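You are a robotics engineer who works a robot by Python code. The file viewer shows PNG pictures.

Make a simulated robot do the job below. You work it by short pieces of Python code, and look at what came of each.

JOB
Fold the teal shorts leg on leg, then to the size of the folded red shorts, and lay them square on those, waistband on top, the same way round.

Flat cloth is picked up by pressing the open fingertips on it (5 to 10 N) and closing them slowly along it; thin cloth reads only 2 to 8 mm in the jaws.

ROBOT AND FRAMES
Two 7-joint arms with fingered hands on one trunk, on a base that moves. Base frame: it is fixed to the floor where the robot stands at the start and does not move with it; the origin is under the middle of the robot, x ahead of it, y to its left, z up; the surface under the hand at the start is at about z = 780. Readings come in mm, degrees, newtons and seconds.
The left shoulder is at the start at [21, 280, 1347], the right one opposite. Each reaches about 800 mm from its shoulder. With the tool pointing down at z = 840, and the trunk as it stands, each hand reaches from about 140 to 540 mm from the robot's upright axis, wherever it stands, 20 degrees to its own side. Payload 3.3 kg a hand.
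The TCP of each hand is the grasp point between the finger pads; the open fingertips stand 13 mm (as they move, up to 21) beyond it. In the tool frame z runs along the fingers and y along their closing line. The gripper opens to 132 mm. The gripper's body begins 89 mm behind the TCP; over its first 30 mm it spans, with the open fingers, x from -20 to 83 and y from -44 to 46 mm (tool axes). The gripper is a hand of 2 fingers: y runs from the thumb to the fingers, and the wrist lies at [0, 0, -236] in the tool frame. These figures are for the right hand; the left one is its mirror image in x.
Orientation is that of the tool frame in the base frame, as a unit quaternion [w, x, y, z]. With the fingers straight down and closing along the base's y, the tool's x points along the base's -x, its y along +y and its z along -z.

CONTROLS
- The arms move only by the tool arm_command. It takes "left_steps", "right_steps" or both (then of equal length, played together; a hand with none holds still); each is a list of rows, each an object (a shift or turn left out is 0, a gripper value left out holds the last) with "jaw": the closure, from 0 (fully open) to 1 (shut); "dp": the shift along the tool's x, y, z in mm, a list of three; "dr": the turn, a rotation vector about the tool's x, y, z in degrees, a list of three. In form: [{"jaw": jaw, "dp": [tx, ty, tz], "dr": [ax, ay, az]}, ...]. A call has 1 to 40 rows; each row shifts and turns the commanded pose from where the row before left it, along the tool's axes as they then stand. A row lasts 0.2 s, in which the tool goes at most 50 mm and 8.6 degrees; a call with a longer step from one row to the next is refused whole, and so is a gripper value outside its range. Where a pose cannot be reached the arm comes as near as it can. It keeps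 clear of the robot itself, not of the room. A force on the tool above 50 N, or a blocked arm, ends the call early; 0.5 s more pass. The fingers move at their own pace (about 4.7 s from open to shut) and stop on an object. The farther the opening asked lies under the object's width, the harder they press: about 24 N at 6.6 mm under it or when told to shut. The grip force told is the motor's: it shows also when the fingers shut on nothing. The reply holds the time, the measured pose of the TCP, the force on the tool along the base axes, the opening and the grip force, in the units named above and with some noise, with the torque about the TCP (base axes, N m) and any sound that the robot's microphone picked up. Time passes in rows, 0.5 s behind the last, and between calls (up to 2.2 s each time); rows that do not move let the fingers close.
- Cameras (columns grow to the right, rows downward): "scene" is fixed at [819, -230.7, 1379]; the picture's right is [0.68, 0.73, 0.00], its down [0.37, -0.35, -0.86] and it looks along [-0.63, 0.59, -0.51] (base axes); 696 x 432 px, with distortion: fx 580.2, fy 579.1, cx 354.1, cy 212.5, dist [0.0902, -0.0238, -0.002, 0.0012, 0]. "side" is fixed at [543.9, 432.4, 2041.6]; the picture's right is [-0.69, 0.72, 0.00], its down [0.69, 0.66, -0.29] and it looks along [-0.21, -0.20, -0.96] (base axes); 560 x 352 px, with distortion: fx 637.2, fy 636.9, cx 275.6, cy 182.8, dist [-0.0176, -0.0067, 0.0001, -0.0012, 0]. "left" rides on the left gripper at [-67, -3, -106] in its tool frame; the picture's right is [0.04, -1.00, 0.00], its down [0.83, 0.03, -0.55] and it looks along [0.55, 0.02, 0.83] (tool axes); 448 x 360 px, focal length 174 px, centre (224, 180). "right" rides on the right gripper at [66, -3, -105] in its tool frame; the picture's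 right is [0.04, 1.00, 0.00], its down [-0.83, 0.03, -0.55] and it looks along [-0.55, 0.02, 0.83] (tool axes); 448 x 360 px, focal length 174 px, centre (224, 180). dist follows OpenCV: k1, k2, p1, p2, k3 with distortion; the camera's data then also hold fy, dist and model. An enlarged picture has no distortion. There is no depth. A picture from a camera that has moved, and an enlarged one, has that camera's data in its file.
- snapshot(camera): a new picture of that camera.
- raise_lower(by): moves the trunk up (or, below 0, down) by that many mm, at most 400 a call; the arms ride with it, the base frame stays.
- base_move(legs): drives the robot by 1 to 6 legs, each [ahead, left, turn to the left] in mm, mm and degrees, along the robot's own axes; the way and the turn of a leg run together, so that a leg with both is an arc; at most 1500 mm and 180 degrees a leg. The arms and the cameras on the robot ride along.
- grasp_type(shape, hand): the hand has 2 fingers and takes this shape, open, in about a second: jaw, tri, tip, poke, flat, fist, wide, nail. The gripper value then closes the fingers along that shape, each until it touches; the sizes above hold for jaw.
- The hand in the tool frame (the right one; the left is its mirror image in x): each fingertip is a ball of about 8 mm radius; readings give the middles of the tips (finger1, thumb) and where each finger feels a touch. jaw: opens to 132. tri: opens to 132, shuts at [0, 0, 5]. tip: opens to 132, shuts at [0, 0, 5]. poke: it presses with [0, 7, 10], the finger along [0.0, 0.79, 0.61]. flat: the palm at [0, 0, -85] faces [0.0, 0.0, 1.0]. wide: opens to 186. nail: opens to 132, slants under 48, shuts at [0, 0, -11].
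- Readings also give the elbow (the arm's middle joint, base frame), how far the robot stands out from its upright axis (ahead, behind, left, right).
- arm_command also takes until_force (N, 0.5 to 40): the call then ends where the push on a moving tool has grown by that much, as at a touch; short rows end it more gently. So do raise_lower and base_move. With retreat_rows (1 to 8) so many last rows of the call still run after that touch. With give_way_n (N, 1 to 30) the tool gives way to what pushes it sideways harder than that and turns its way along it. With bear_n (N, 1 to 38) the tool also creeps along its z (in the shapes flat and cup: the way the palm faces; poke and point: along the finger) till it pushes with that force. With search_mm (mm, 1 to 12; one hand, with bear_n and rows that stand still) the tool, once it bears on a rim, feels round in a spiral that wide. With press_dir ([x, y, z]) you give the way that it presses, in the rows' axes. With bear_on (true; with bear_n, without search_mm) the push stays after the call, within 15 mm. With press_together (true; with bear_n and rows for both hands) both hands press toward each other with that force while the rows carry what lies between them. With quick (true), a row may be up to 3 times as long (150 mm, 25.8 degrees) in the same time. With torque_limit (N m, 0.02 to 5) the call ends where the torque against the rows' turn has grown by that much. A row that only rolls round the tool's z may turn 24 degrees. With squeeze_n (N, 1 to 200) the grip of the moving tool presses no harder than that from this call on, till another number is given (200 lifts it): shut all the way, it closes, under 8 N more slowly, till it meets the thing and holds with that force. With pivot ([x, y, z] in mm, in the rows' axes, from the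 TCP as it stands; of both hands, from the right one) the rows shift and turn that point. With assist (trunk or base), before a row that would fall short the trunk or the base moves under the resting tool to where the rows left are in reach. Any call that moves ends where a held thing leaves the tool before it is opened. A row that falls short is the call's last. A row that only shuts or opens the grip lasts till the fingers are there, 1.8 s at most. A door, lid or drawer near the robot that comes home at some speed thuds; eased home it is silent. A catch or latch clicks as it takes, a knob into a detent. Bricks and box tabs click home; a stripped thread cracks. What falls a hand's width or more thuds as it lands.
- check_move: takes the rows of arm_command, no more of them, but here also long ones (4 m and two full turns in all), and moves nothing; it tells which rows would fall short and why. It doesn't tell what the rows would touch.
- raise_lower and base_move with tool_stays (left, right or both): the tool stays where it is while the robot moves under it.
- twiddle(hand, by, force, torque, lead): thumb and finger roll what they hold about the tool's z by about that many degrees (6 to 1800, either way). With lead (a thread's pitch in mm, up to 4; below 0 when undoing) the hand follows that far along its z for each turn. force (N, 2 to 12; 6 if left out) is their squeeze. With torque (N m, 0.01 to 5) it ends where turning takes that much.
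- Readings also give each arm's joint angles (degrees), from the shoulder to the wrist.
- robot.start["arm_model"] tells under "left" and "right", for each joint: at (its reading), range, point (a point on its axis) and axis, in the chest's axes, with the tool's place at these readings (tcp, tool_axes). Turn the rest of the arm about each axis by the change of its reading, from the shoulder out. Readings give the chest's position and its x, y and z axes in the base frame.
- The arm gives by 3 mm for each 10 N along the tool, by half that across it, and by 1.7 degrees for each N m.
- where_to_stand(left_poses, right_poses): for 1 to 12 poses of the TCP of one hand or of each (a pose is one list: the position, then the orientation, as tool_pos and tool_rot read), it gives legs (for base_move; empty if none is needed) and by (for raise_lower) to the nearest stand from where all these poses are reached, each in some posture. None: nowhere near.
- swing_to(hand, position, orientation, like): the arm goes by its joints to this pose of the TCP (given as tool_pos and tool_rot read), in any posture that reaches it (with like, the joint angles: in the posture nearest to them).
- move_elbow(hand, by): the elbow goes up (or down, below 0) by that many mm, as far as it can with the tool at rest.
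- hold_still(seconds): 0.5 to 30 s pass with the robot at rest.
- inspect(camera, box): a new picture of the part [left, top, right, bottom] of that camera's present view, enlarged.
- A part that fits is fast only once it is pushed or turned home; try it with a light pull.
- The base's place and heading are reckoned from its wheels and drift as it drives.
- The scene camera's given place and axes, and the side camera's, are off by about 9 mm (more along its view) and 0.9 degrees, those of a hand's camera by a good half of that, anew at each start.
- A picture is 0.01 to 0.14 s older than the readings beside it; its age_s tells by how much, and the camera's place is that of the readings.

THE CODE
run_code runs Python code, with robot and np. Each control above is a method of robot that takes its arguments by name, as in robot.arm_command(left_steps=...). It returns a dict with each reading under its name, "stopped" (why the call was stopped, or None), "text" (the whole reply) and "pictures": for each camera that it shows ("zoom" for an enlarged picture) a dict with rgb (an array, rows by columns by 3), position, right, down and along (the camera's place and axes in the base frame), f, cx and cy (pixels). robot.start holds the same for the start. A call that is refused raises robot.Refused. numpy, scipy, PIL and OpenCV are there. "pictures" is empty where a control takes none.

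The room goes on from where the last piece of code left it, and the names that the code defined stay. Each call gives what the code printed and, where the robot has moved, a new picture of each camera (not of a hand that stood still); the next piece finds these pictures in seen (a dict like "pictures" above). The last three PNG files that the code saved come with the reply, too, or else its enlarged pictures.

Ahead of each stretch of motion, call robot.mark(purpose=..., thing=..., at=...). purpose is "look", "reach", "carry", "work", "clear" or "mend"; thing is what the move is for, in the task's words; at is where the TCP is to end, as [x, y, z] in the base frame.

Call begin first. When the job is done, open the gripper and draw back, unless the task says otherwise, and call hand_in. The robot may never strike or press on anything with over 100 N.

Request:
begin()

```text
The code runs in /workdir/runs/start0.
time_s: 0.0
left_tool_pos: [308.9, 358.5, 1066.6]
left_tool_rot: [0.0, 0.0, 1.0, -0.001]
left_contact_force: [0.0, 0.0, 0.0]
left_ft_torque: [0.0, 0.0, 0.0]
left_finger_gap: 132.0
left_grasp_force: 0.0
left_shape: jaw
left_fingertips: [[-0.8, 73.6, 5.1], [0.3, -75.3, 5.5]]
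left_joint angles: [122.1, 56.1, -126.0, 126.0, -72.9, 8.6, -114.2]
left_elbow: [184.0, 509.0, 1429.0]
right_tool_pos: [282.5, 32.9, 1188.6]
right_tool_rot: [-0.001, 0.0, 1.0, -0.001]
right_contact_force: [0.0, 0.0, 0.0]
right_ft_torque: [0.0, 0.0, 0.0]
right_finger_gap: 132.0
right_grasp_force: 0.2
right_shape: jaw
right_fingertips: [[-0.1, 73.1, 5.0], [0.0, -74.1, 5.8]]
right_joint angles: [121.9, -14.9, -89.4, 86.4, -83.7, 30.9, 103.2]
right_elbow: [254.0, -178.0, 1491.0]
trunk travel left (down, up): [-628.0, 133.0]
robot x, y, heading: [1.2, -1.4, 0.2]
stands out: [400.0, 280.0, 580.0, 340.0]
chest position: [4.9, 2.9, 1346.1]
chest axes: [[1.0, 0.0, -0.0062], [0.0, 1.0, -0.0022], [0.0062, 0.0022, 1.0]]
at 0 s; pictures: scene, right, left, side
```

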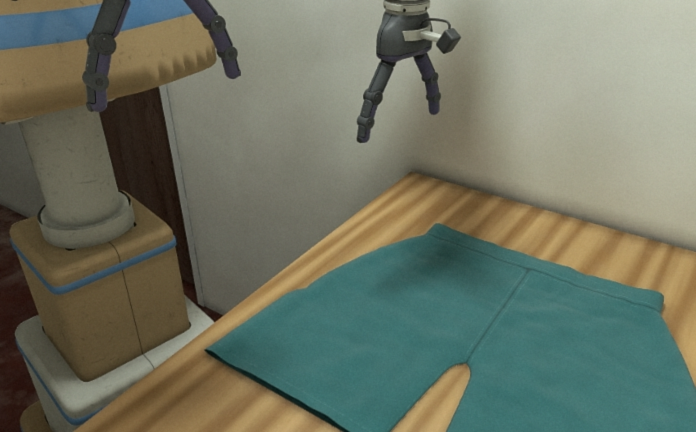

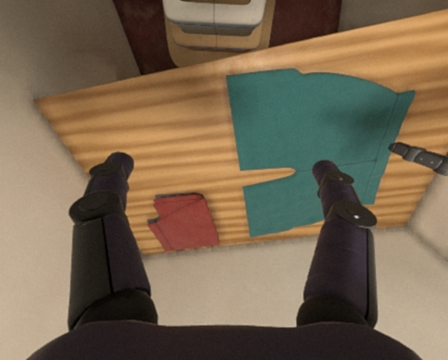

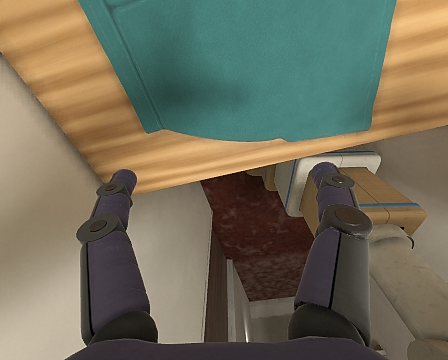

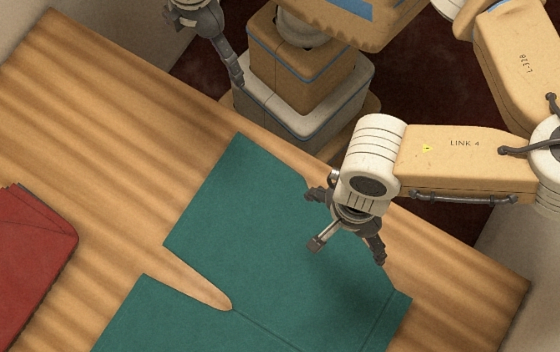

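```python
import numpy as np, cv2
from PIL import Image
print(robot.start.keys())
for k,p in robot.start['pictures'].items():
    print(k,{a:(b if a!='rgb' else b.shape) for a,b in p.items()})
print(robot.start['arm_model'])
for k in ['right','side','scene']:
    im=robot.start['pictures'][k]['rgb']
    Image.fromarray(im).resize((im.shape[1]*3,im.shape[0]*3),Image.LANCZOS).save(f'{k}0.png')
```

```text
dict_keys(['stopped', 'text', 'time_s', 'left_tool_pos', 'left_tool_rot', 'left_contact_force', 'left_ft_torque', 'left_finger_gap', 'left_grasp_force', 'left_shape', 'left_fingertips', 'left_joint angles', 'left_elbow', 'right_tool_pos', 'right_tool_rot', 'right_contact_force', 'right_ft_torque', 'right_finger_gap', 'right_grasp_force', 'right_shape', 'right_fingertips', 'right_joint angles', 'right_elbow', 'trunk travel left (down, up)', 'robot x, y, heading', 'stands out', 'chest position', 'chest axes', 'pictures', 'arm_model'])
scene {'position': array([ 819. , -230.7, 1379. ]), 'right': array([0.6838, 0.7297, 0.    ]), 'down': array([ 0.3711, -0.3478, -0.861 ]), 'along': array([-0.6282,  0.5887, -0.5087]), 'f': 580.2, 'cx': 354.1, 'cy': 212.5, 'fy': 579.1, 'dist': array([ 0.0902, -0.0238, -0.002 ,  0.0012,  0.    ]), 'model': 'radial', 'age_s': 0.032, 'rgb': (432, 696, 3)}
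right {'position': array([ 216.2,   30.5, 1294.2]), 'right': array([-0.0421,  0.9992, -0.0013]), 'down': array([0.8337, 0.0359, 0.5509]), 'along': array([ 0.5505,  0.0221, -0.8346]), 'f': 174.1, 'cx': 224.0, 'cy': 180.0, 'age_s': 0.02, 'rgb': (360, 448, 3)}
left {'position': array([ 375.5,  355.3, 1172.3]), 'right': array([-3.950e-02, -9.992e-01,  4.000e-04]), 'down': array([-0.8324,  0.0333,  0.5532]), 'along': array([-0.5527,  0.0215, -0.8331]), 'f': 174.1, 'cx': 224.0, 'cy': 180.0, 'age_s': 0.027, 'rgb': (360, 448, 3)}
side {'position': array([ 543.9,  432.4, 2041.6]), 'right': array([-0.6932,  0.7207,  0.    ]), 'down': array([ 0.6903,  0.664 , -0.2874]), 'along': array([-0.2071, -0.1992, -0.9578]), 'f': 637.2, 'cx': 275.6, 'cy': 182.8, 'fy': 636.9, 'dist': array([-0.0176, -0.0067,  0.0001, -0.0012,  0.    ]), 'model': 'radial', 'age_s': 0.018, 'rgb': (352, 560, 3)}
{'left': {'at': [122.07, 56.06, -126.02, 126.04, -72.88, 8.62, -114.19], 'range': [[-66.0, 170.0], [-23.0, 147.0], [-147.0, 147.0], [2.0, 144.0], [-84.0, 84.0], [-115.0, 115.0], [-172.0, 172.0]], 'point': [[15.8, 211.3, 1.4], [15.8, 277.3, 1.5], [57.0, 349.7, 27.7], [178.2, 505.9, 84.9], [289.8, 348.6, 32.0], [300.2, 353.1, -37.9], [300.7, 353.3, -92.9]], 'axis': [[0.0, -1.0, -0.0022], [-0.5336, -0.0018, 0.8457], [-0.4722, -0.8289, -0.2997], [0.019, 0.3304, -0.9436], [-0.9003, -0.4048, -0.1598], [-0.41, 0.9121, -0.0009], [-0.0096, -0.0034, 0.9999]], 'slides': [False, False, False, False, False, False, False], 'tcp': [302.4, 353.9, -274.2], 'tool_axes': [[-1.0, -0.0002, -0.0096], [-0.0002, 1.0, 0.0034], [0.0096, 0.0034, -0.9999]]}, 'right': {'at': [121.93, -14.93, -89.35, 86.39, -83.73, 30.94, 103.23], 'range': [[-66.0, 170.0], [-23.0, 147.0], [-147.0, 147.0], [2.0, 144.0], [-84.0, 84.0], [-115.0, 115.0],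 [-172.0, 172.0]], 'point': [[15.8, -217.1, 0.5], [15.8, -283.1, 0.3], [87.3, -260.7, 45.3], [247.7, -181.1, 146.5], [237.2, 18.7, 142.9], [273.1, 27.1, 82.5], [273.5, 27.3, 27.5]], 'axis': [[0.0, -1.0, -0.0022], [0.5316, 0.0018, -0.847], [0.8184, 0.2565, 0.5142], [-0.5291, -0.0128, 0.8485], [0.8309, 0.1951, 0.521], [-0.229, 0.9734, 0.0006], [0.0077, 0.0025, -1.0]], 'slides': [False, False, False, False, False, False, False], 'tcp': [274.9, 27.7, -153.8], 'tool_axes': [[-1.0, -0.0001, -0.0077], [-0.0001, 1.0, 0.0025], [0.0077, 0.0025, -1.0]]}}
at 0 s; pictures: right0.png, side0.png
```

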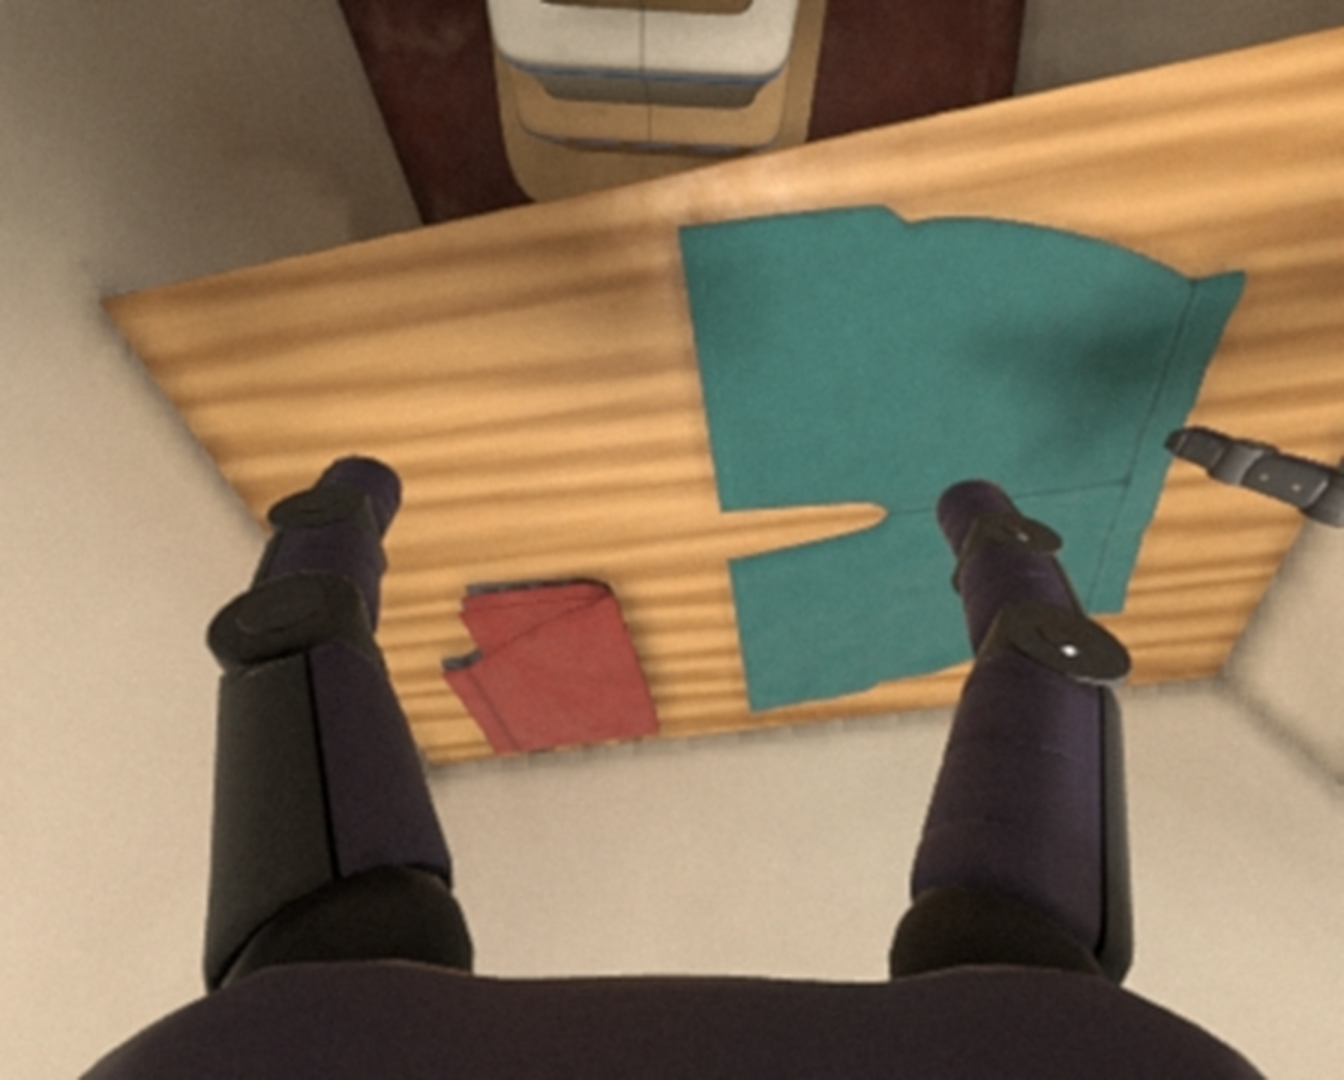

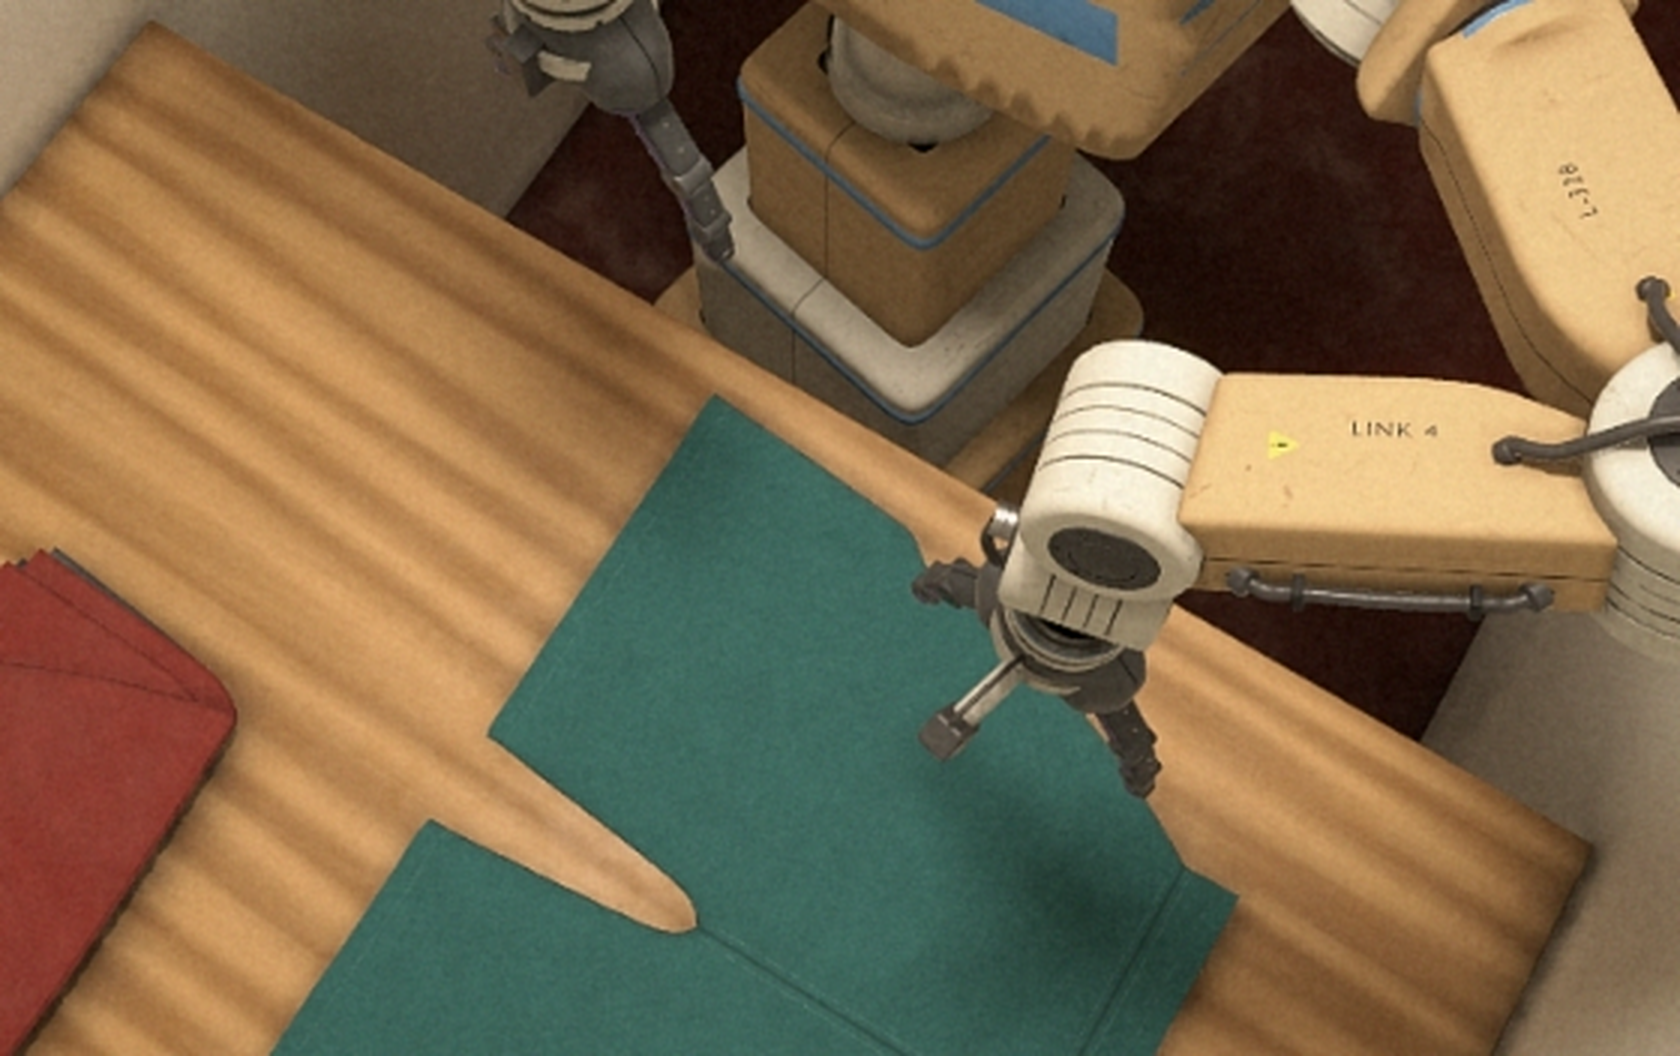

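```python
from scipy.spatial.transform import Rotation as Rot
def project(p, P):
    P=np.asarray(P,float); d=P-np.asarray(p['position'])
    x=d@np.asarray(p['right']); y=d@np.asarray(p['down']); z=d@np.asarray(p['along'])
    z=np.where(z>1,z,np.nan)
    x=x/z;y=y/z
    if p.get('dist') is not None:
        k1,k2,p1,p2,k3=p['dist']; r2=x*x+y*y
        r2c=np.where(r2<1.2,r2,np.nan)
        s=1+k1*r2c+k2*r2c**2+k3*r2c**3
        x,y=x*s+2*p1*x*y+p2*(r2+2*x*x), y*s+p1*(r2+2*y*y)+2*p2*x*y
    return np.stack([p['cx']+p['f']*x,p['cy']+p.get('fy',p['f'])*y],-1)
def ray(p,uv):
    u,v=uv
    if p.get('dist') is not None:
        K=np.array([[p['f'],0,p['cx']],[0,p.get('fy',p['f']),p['cy']],[0,0,1]])
        x,y=cv2.undistortPoints(np.array([[[u,v]]],float),K,np.asarray(p['dist']))[0,0]
    else:
        x=(u-p['cx'])/p['f']; y=(v-p['cy'])/p.get('fy',p['f'])
    return np.asarray(p['along'])+x*np.asarray(p['right'])+y*np.asarray(p['down'])
def hit(p,uv,z=780):
    r=ray(p,uv); o=np.asarray(p['position']); return o+r*(z-o[2])/r[2]
def ortho(p,xr=(100,1100),yr=(-700,900),s=0.8,z=780,grid=100):
    # up = +x, left=+y
    H=int((xr[1]-xr[0])*s);W=int((yr[1]-yr[0])*s)
    X=xr[1]-(np.arange(H)+.5)/s; Y=yr[1]-(np.arange(W)+.5)/s
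    P=np.stack([X[:,None]+0*Y[None],Y[None]+0*X[:,None],np.full((H,W),z)],-1)
    uv=np.nan_to_num(project(p,P),nan=-10).astype(np.float32)
    im=cv2.remap(p['rgb'],uv[...,0]-.5,uv[...,1]-.5,cv2.INTER_CUBIC)
    if grid:
        ov=im.copy()
        for x in range(int(np.ceil(xr[0]/grid))*grid,xr[1]+1,grid):
            r=int((xr[1]-x)*s); cv2.line(ov,(0,r),(W,r),(255,255,255),1); 
        for y in range(int(np.ceil(yr[0]/grid))*grid,yr[1]+1,grid):
            c=int((yr[1]-y)*s); cv2.line(ov,(c,0),(c,H),(255,255,255),1)
        im=cv2.addWeighted(im,.7,ov,.3,0)
        for x in range(int(np.ceil(xr[0]/grid))*grid,xr[1]+1,grid):
            cv2.putText(im,str(x),(2,int((xr[1]-x)*s)-2),0,.4,(255,255,0),1)
        for y in range(int(np.ceil(yr[0]/grid))*grid,yr[1]+1,grid):
            cv2.putText(im,str(y),(int((yr[1]-y)*s)+2,H-4),0,.4,(255,255,0),1)
    return im
P0=robot.start['pictures']
for k in ['right','side','scene']:
    Image.fromarray(ortho(P0[k],s=0.7)).save(f'o_{k}.png')
```

```text
at 0 s; pictures: o_right.png, o_side.png, o_scene.png
```

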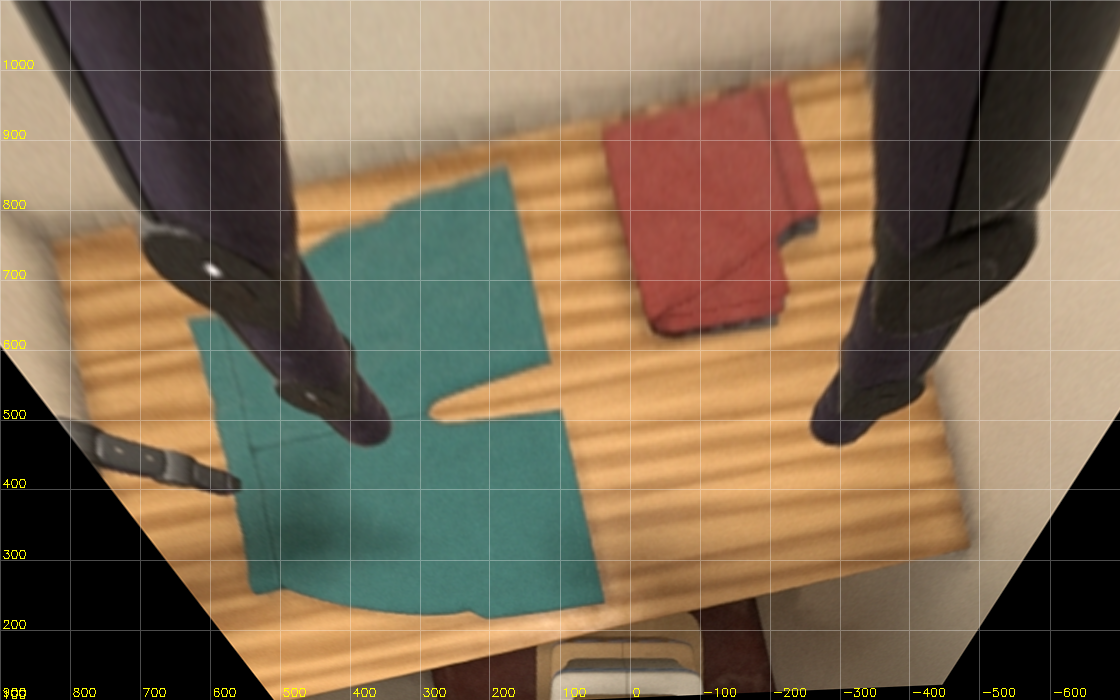

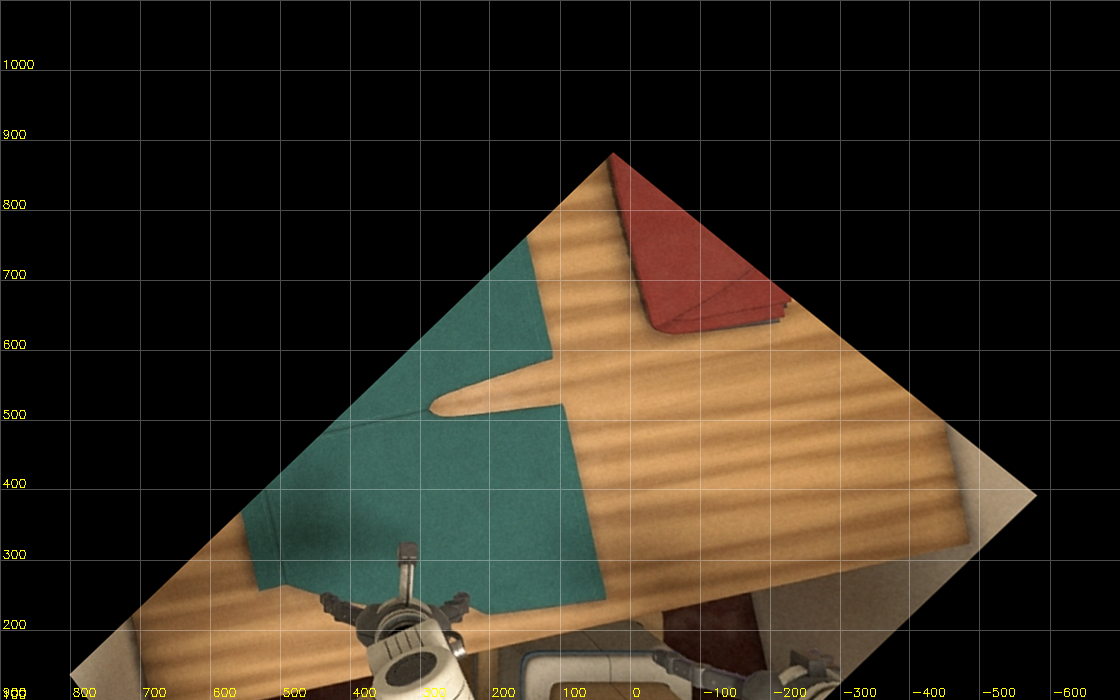

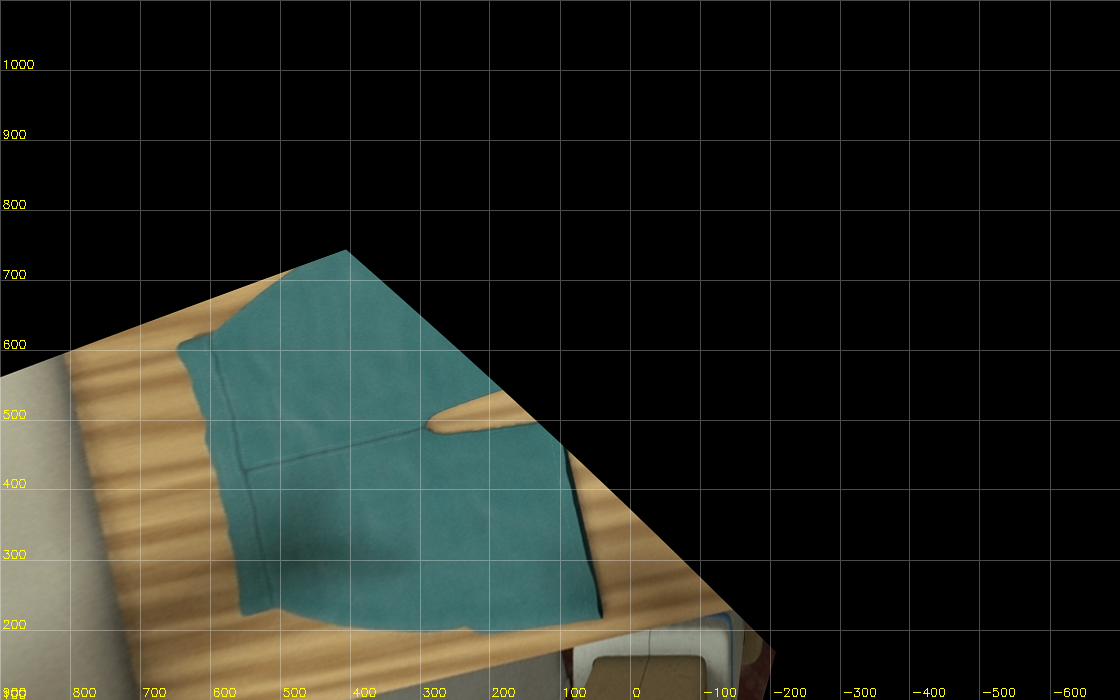

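```python
z1=robot.inspect(camera='right',box=[135,180,235,260])['pictures']['zoom']
z2=robot.inspect(camera='side',box=[0,170,110,352])['pictures']['zoom']
z3=robot.inspect(camera='right',box=[210,50,430,250])['pictures']['zoom']
for z in (z1,z2,z3): print({a:(b if a!='rgb' else b.shape) for a,b in z.items()})
```

```text
{'position': array([ 216.2,   30.5, 1294.2]), 'right': array([-0.0421,  0.9992, -0.0013]), 'down': array([0.8337, 0.0359, 0.5509]), 'along': array([ 0.5505,  0.0221, -0.8346]), 'f': 779.8, 'cx': 398.7, 'cy': 0.8, 'age_s': 0.02, 'rgb': (360, 448, 3)}
{'position': array([ 543.9,  432.4, 2041.6]), 'right': array([-0.6932,  0.7207,  0.    ]), 'down': array([ 0.6903,  0.664 , -0.2874]), 'along': array([-0.2071, -0.1992, -0.9578]), 'f': 1220.6, 'cx': 564.5, 'cy': 24.5, 'age_s': 0.018, 'rgb': (350, 560, 3)}
{'position': array([ 216.2,   30.5, 1294.2]), 'right': array([-0.0421,  0.9992, -0.0013]), 'down': array([0.8337, 0.0359, 0.5509]), 'along': array([ 0.5505,  0.0221, -0.8346]), 'f': 313.3, 'cx': 51.2, 'cy': 234.0, 'age_s': 0.02, 'rgb': (360, 448, 3)}
at 0 s; pictures: 002_zoom.png, 003_zoom.png, 004_zoom.png
```

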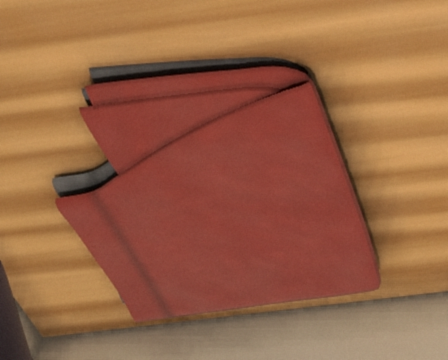

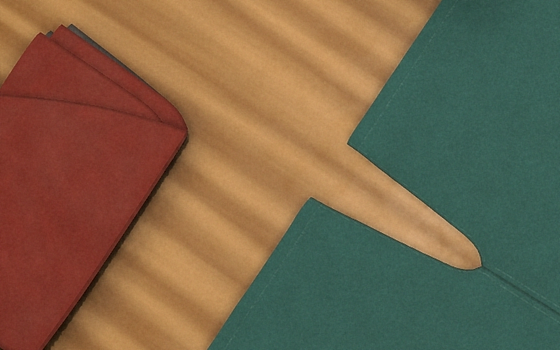

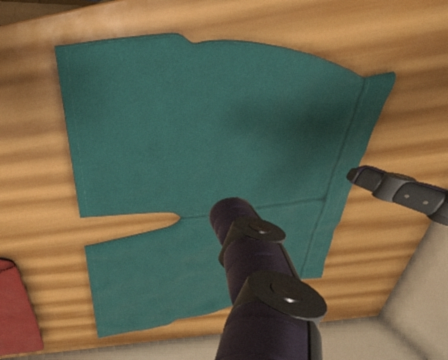

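```python
Image.fromarray(ortho(z1,xr=(550,1050),yr=(-350,150),s=1.8,z=795,grid=50)).save('a.png')
z4=robot.inspect(camera='side',box=[0,175,95,270])['pictures']['zoom']
z5=robot.inspect(camera='right',box=[140,188,190,228])['pictures']['zoom']
Image.fromarray(z4['rgb']).resize((1120,700),Image.LANCZOS).save('b.png')
Image.fromarray(z5['rgb']).resize((896,720),Image.LANCZOS).save('c.png')
```

```text
at 0 s; pictures: a.png, b.png, c.png
```

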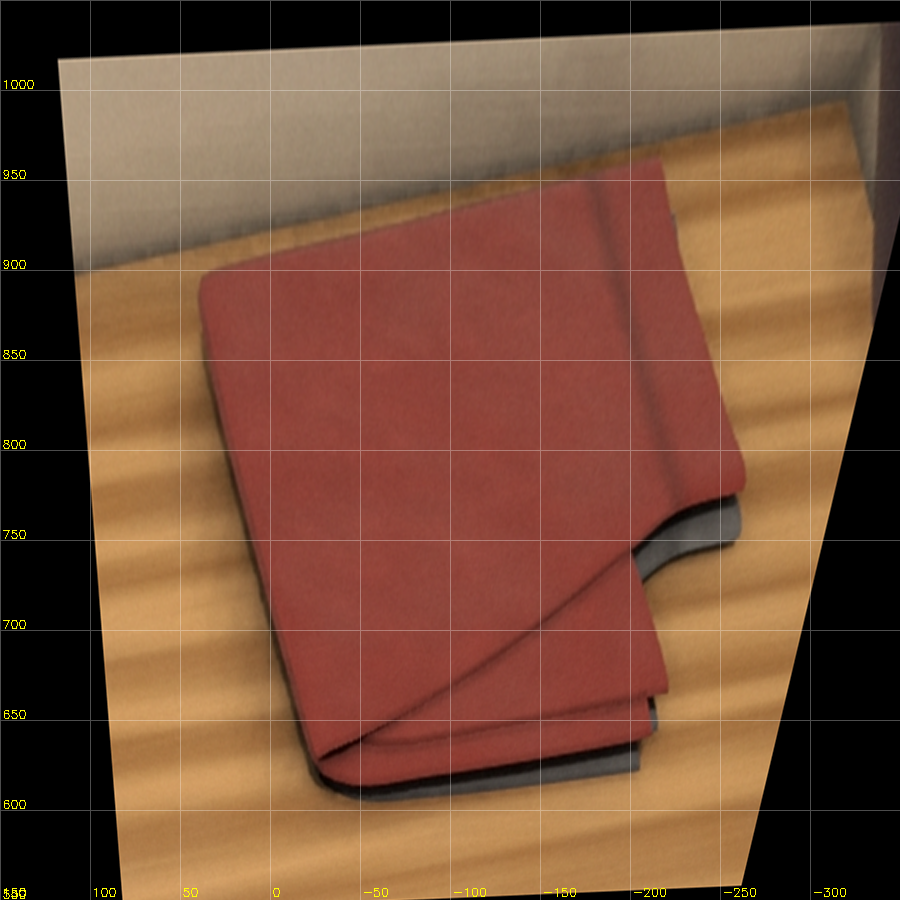

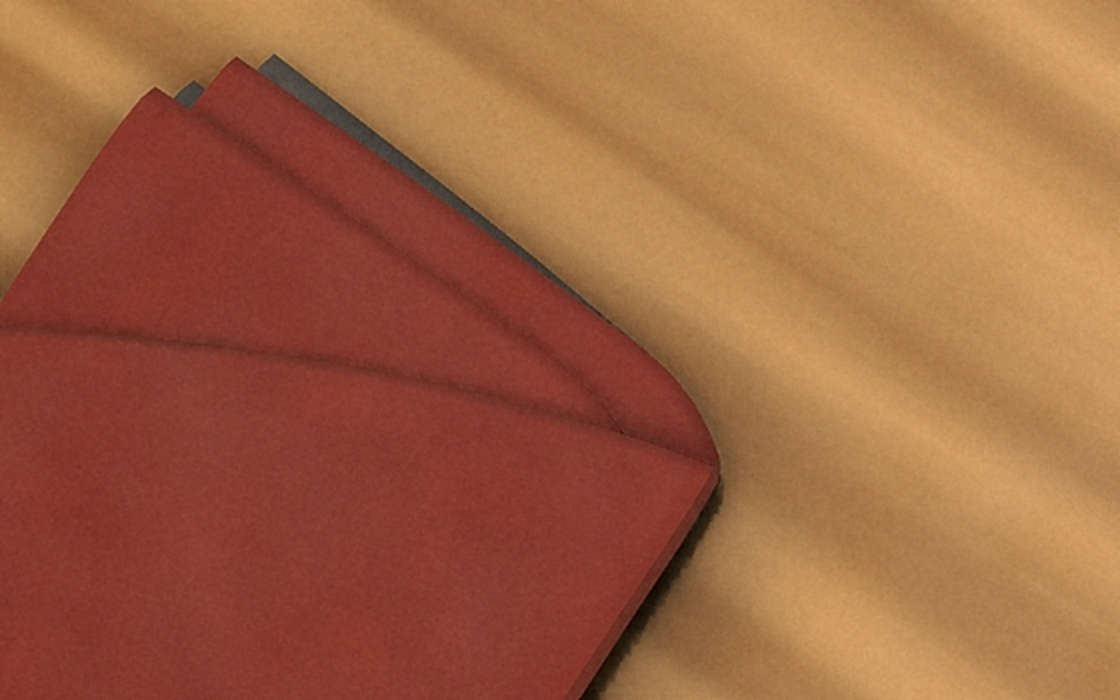

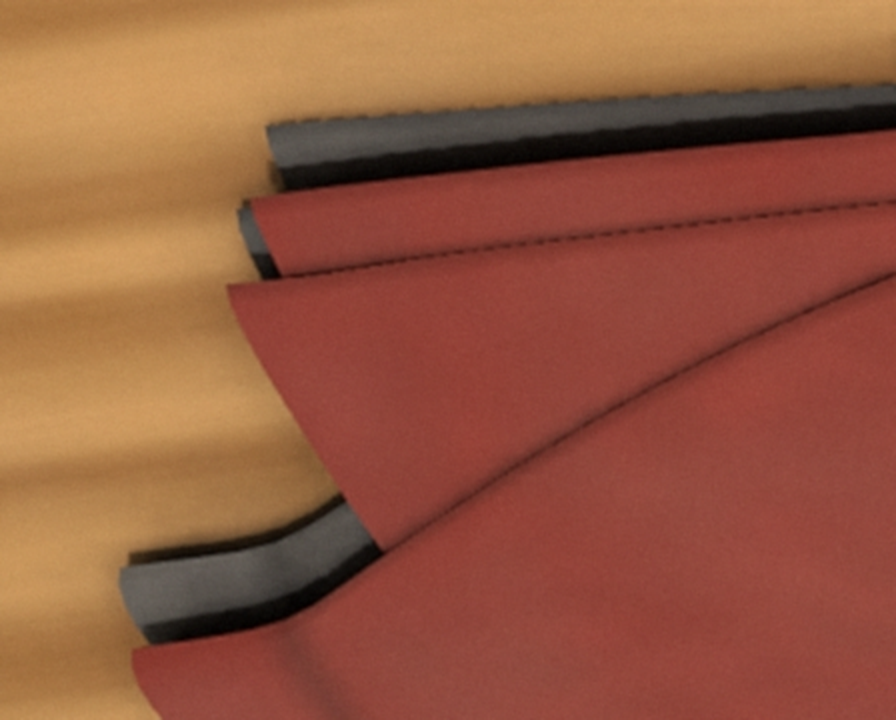

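```python
TH=np.radians(11.6)
U=np.array([np.cos(TH),np.sin(TH),0]);V=np.array([-np.sin(TH),np.cos(TH),0]);Z=np.array([0,0,1.])
def T(u,v,z): return u*U+v*V+z*Z
def toT(p): p=np.asarray(p,float); return np.array([p@U,p@V,p[2]])
def q2R(q): return Rot.from_quat([q[1],q[2],q[3],q[0]]).as_matrix()
def R2q(R): x,y,z,w=Rot.from_matrix(R).as_quat(); return [float(w),float(x),float(y),float(z)]
Rdown=np.diag([-1.,1,-1])
def ori(yaw=0,tilt=0,tdir=0):
    # yaw (deg, table frame) of the closing line from V; tilt: fingers lean toward table direction tdir (deg from U)
    R=Rot.from_euler('z',np.degrees(TH)+yaw,degrees=True).as_matrix()@Rdown
    d=np.cos(np.radians(tdir))*U+np.sin(np.radians(tdir))*V
    ax=np.cross(-Z,d)
    return Rot.from_rotvec(ax*np.radians(tilt)).as_matrix()@R
def pose(p,R): return [float(a) for a in p]+R2q(R)
for u in (600,700,760,820,870):
  for tilt in (0,20,40,60):
    try:
        r=robot.where_to_stand(right_poses=[pose(T(u,20,790),ori(0,tilt))])
        print(u,tilt,r['text'])
    except robot.Refused as e: print(u,tilt,'ref',e)
```

```text
600 0 legs: [[75.0, 75.0, 0.0], [0.0, 0.0, 30.0]]
by: -300.0
600 20 legs: [[75.0, 75.0, 0.0], [0.0, 0.0, 15.0]]
by: -300.0
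600 40 legs: [[75.0, 150.0, 0.0]]
by: -300.0
600 60 legs: [[75.0, 75.0, 0.0]]
by: -300.0
700 0 legs: [[75.0, 0.0, 0.0], [0.0, 0.0, 60.0]]
by: -300.0
700 20 legs: [[75.0, 150.0, 0.0], [0.0, 0.0, 30.0]]
by: -300.0
700 40 legs: [[75.0, 150.0, 0.0], [0.0, 0.0, 15.0]]
by: -300.0
700 60 legs: [[75.0, 75.0, 0.0], [0.0, 0.0, 15.0]]
by: -300.0
760 0 legs: [[75.0, 75.0, 0.0], [0.0, 0.0, 60.0]]
by: -300.0
760 20 legs: [[75.0, 0.0, 0.0], [0.0, 0.0, 60.0]]
by: -200.0
760 40 legs: [[75.0, 225.0, 0.0], [0.0, 0.0, 15.0]]
by: -300.0
760 60 legs: [[75.0, 150.0, 0.0], [0.0, 0.0, 15.0]]
by: -300.0
820 0 legs: [[75.0, 75.0, 0.0], [0.0, 0.0, 90.0]]
by: -300.0
820 20 legs: [[75.0, 75.0, 0.0], [0.0, 0.0, 60.0]]
by: -300.0
820 40 legs: [[75.0, 225.0, 0.0], [0.0, 0.0, 30.0]]
by: -300.0
820 60 legs: [[75.0, 150.0, 0.0], [0.0, 0.0, 30.0]]
by: -300.0
870 0 legs: [[75.0, 150.0, 0.0], [0.0, 0.0, 90.0]]
by: -300.0
870 20 legs: [[75.0, 150.0, 0.0], [0.0, 0.0, 60.0]]
by: -300.0
870 40 legs: [[75.0, 75.0, 0.0], [0.0, 0.0, 60.0]]
by: -300.0
870 60 legs: [[75.0, 225.0, 0.0], [0.0, 0.0, 30.0]]
by: -300.0
at 0 s; pictures: scene, side
```

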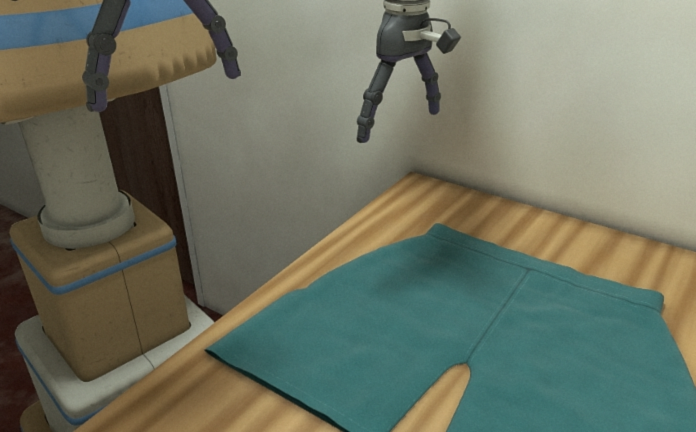

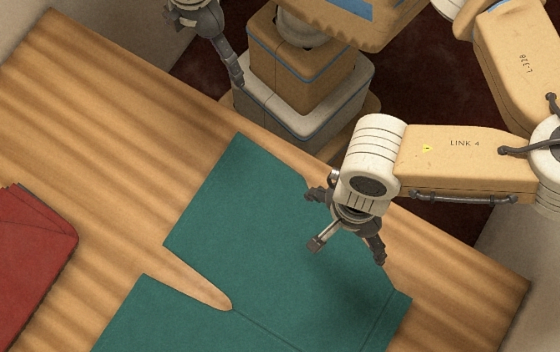

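```python
s1=robot.inspect(camera='scene',box=[0,100,330,432])['pictures']['zoom']
s2=robot.inspect(camera='side',box=[200,0,420,190])['pictures']['zoom']
s3=robot.inspect(camera='left',box=[230,120,448,300])['pictures']['zoom']
for n,z in zip('abc',(s1,s2,s3)):
    im=z['rgb']; Image.fromarray(im).resize((im.shape[1]*2,im.shape[0]*2),Image.LANCZOS).save(n+'.png')
```

```text
at 0 s; pictures: a.png, b.png, c.png
```

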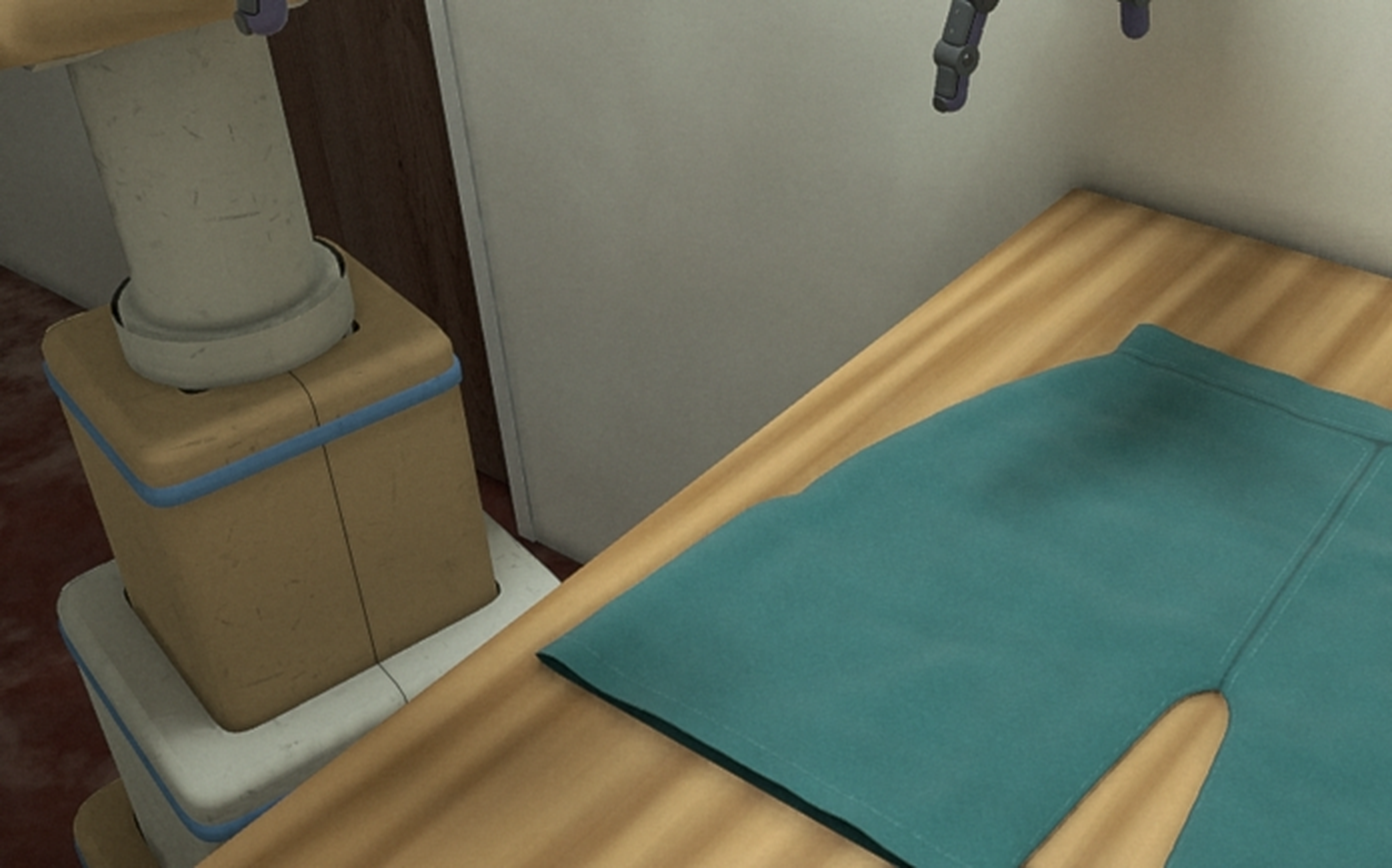

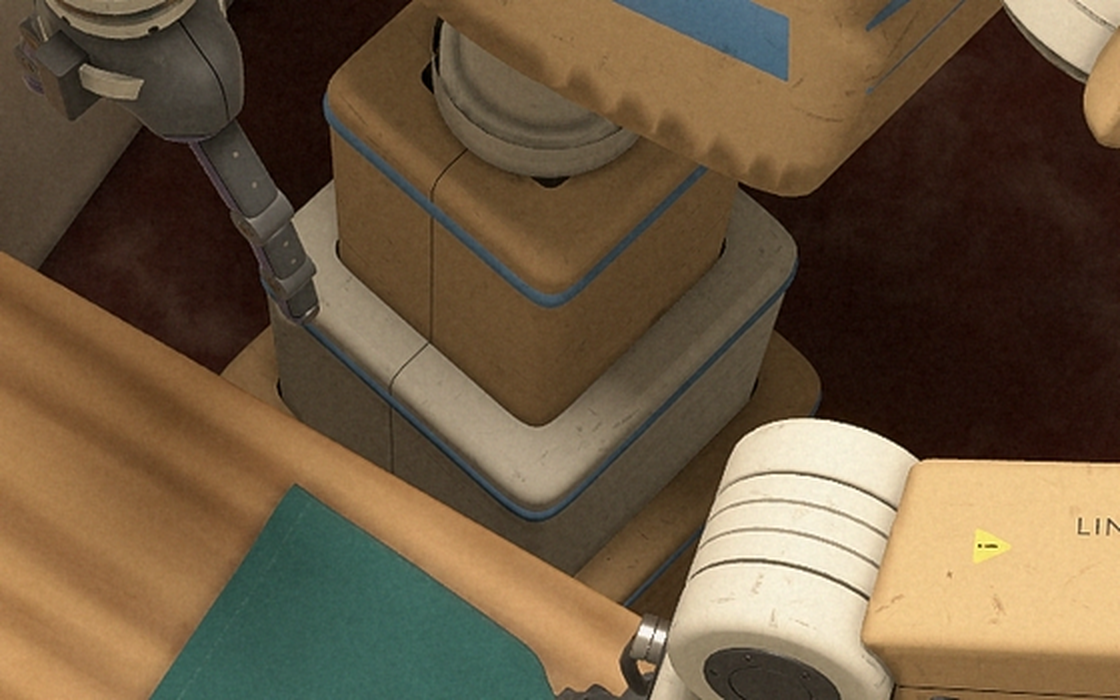

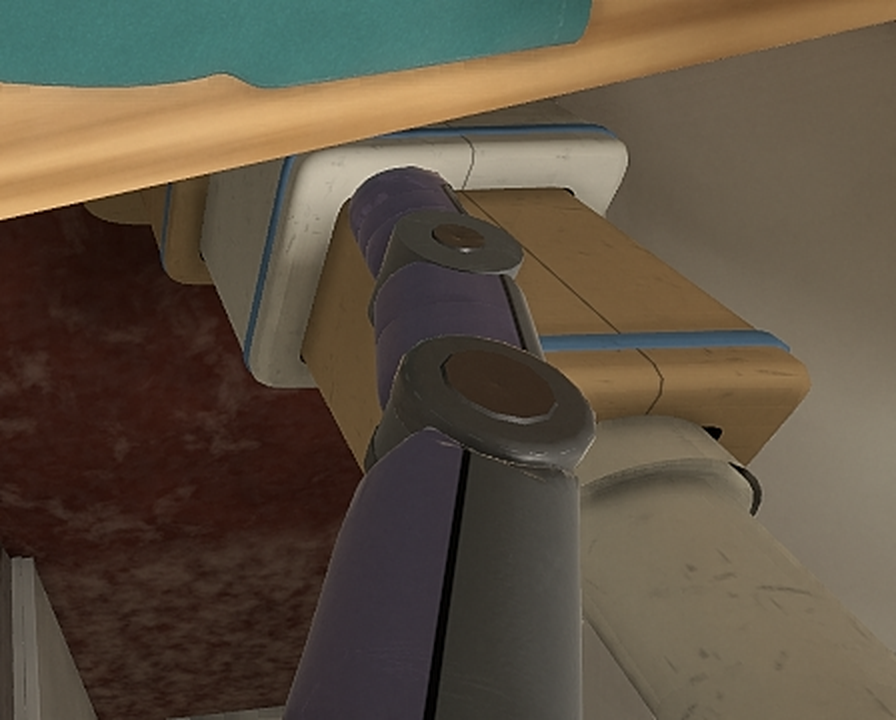

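```python
def tri(obs):
    A=np.zeros((3,3));b=np.zeros(3)
    for p,uv in obs:
        r=ray(p,uv); r/=np.linalg.norm(r); M=np.eye(3)-np.outer(r,r); A+=M; b+=M@p['position']
    X=np.linalg.solve(A,b)
    err=[float(np.linalg.norm(np.cross(X-p['position'],ray(p,uv)/np.linalg.norm(ray(p,uv))))) for p,uv in obs]
    return X.round(1),np.round(err,1)
h=lambda a,b:(a/2,b/2)
print('tan seam at blue',tri([(s1,h(322,435)),(s2,h(433,205)),(s3,h(628,342))]))
print('tan seam bottom',tri([(s1,h(378,662)),(s2,h(430,343)),(s3,h(464,191))]))
print('white seam at blue',tri([(s2,h(390,398)),(s3,h(462,131))]))
print('tan front-left corner',tri([(s1,h(460,370)),(s2,h(552,303))]))
print('teal hem corner',tri([(s1,h(538,655)),(s2,h(295,485)),(s3,h(585,40))]))
# pile corners
print('red hem corner',tri([(z4,h(155,88)),(z5,h(228,285))]))
print('red hem2 corner',tri([(z4,h(237,57)),(z5,h(250,200))]))
print('grey hem corner',tri([(z4,h(274,54)),(z5,h(266,126))]))
print('red fold corner',tri([(z4,h(718,466)),(z1,(311,81))]))
print('teal hem inner near',tri([(z2,(347,144)),(z3,(80,217))]))
print('teal hem inner far',tri([(z2,(311,197)),(z3,(86,245))]))
print('teal crotch',tri([(z2,(482,266)),(z3,(181,218)),(s1,h(1222,692))]))
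```

```text
tan seam at blue (array([9.000e+01, 6.000e-01, 8.742e+02]), array([8.8, 5.5, 5. ]))
tan seam bottom (array([ 93.7,   1.9, 704.8]), array([10.9,  7.2,  5.3]))
white seam at blue (array([133.2,   2.5, 671.8]), array([2., 2.]))
tan front-left corner (array([ 91.5,  86.4, 883.3]), array([7.7, 7.7]))
teal hem corner (array([241.9,  35.8, 794.3]), array([8.5, 6.1, 3.1]))
red hem corner (array([ 667.6, -223.2,  792.3]), array([0.8, 0.8]))
red hem2 corner (array([ 646.3, -215.5,  789.4]), array([0.6, 0.6]))
grey hem corner (array([ 639.7, -216.8,  773. ]), array([0.9, 0.9]))
red fold corner (array([628.7, -27. , 795.2]), array([2.1, 2.1]))
teal hem inner near (array([521.8,  96.2, 770.4]), array([2.8, 2.8]))
teal hem inner far (array([585.3, 112.7, 775. ]), array([4.3, 4.3]))
teal crotch (array([505.6, 285.6, 789.1]), array([9.5, 2.2, 7.9]))
at 0 s; pictures: none, as the robot has not moved
```

```python
c1=robot.inspect(camera='scene',box=[0,0,260,170])['pictures']['zoom']
c2=robot.inspect(camera='side',box=[240,0,460,110])['pictures']['zoom']
for n,z in zip('ab',(c1,c2)):
    im=z['rgb']; Image.fromarray(im).resize((im.shape[1]*2,im.shape[0]*2),Image.LANCZOS).save(n+'.png')
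t3=lambda a,b:(a/3,b/3)
for nm,p,uv in [('FR side',P0['side'],t3(150,20)),('FL side',P0['side'],t3(1592,845)),('FR right',P0['right'],t3(102,300)),('BL right',P0['right'],t3(1225,678)),('BR right',z1,(42,336)),('back right',z1,(448,294)),('FL scene',s1,h(1080,187))]:
    X=hit(p,uv,778); print(nm,X.round(),toT(X).round())
print(tri([(P0['side'],t3(150,20)),(P0['right'],t3(102,300))]))
print(tri([(P0['side'],t3(1592,845)),(s1,h(1080,187))]))
Image.fromarray(ortho(P0['left'],xr=(-100,700),yr=(-200,900),s=0.9)).save('c.png')
```

```text
FR side [ 324. -487.  778.] [ 220. -543.  778.]
FL side [ 67. 677. 778.] [202. 650. 778.]
FR right [ 318. -485.  778.] [ 214. -539.  778.]
BL right [759. 845. 778.] [914. 675. 778.]
BR right [1018. -332.  778.] [ 931. -530.  778.]
back right [925. 112. 778.] [928. -76. 778.]
FL scene [ 33. 691. 778.] [171. 671. 778.]
(array([ 321., -500.,  762.]), array([0.8, 0.8]))
(array([ 64.6, 669. , 794.3]), array([9.8, 9.8]))
at 0 s; pictures: a.png, b.png, c.png
```

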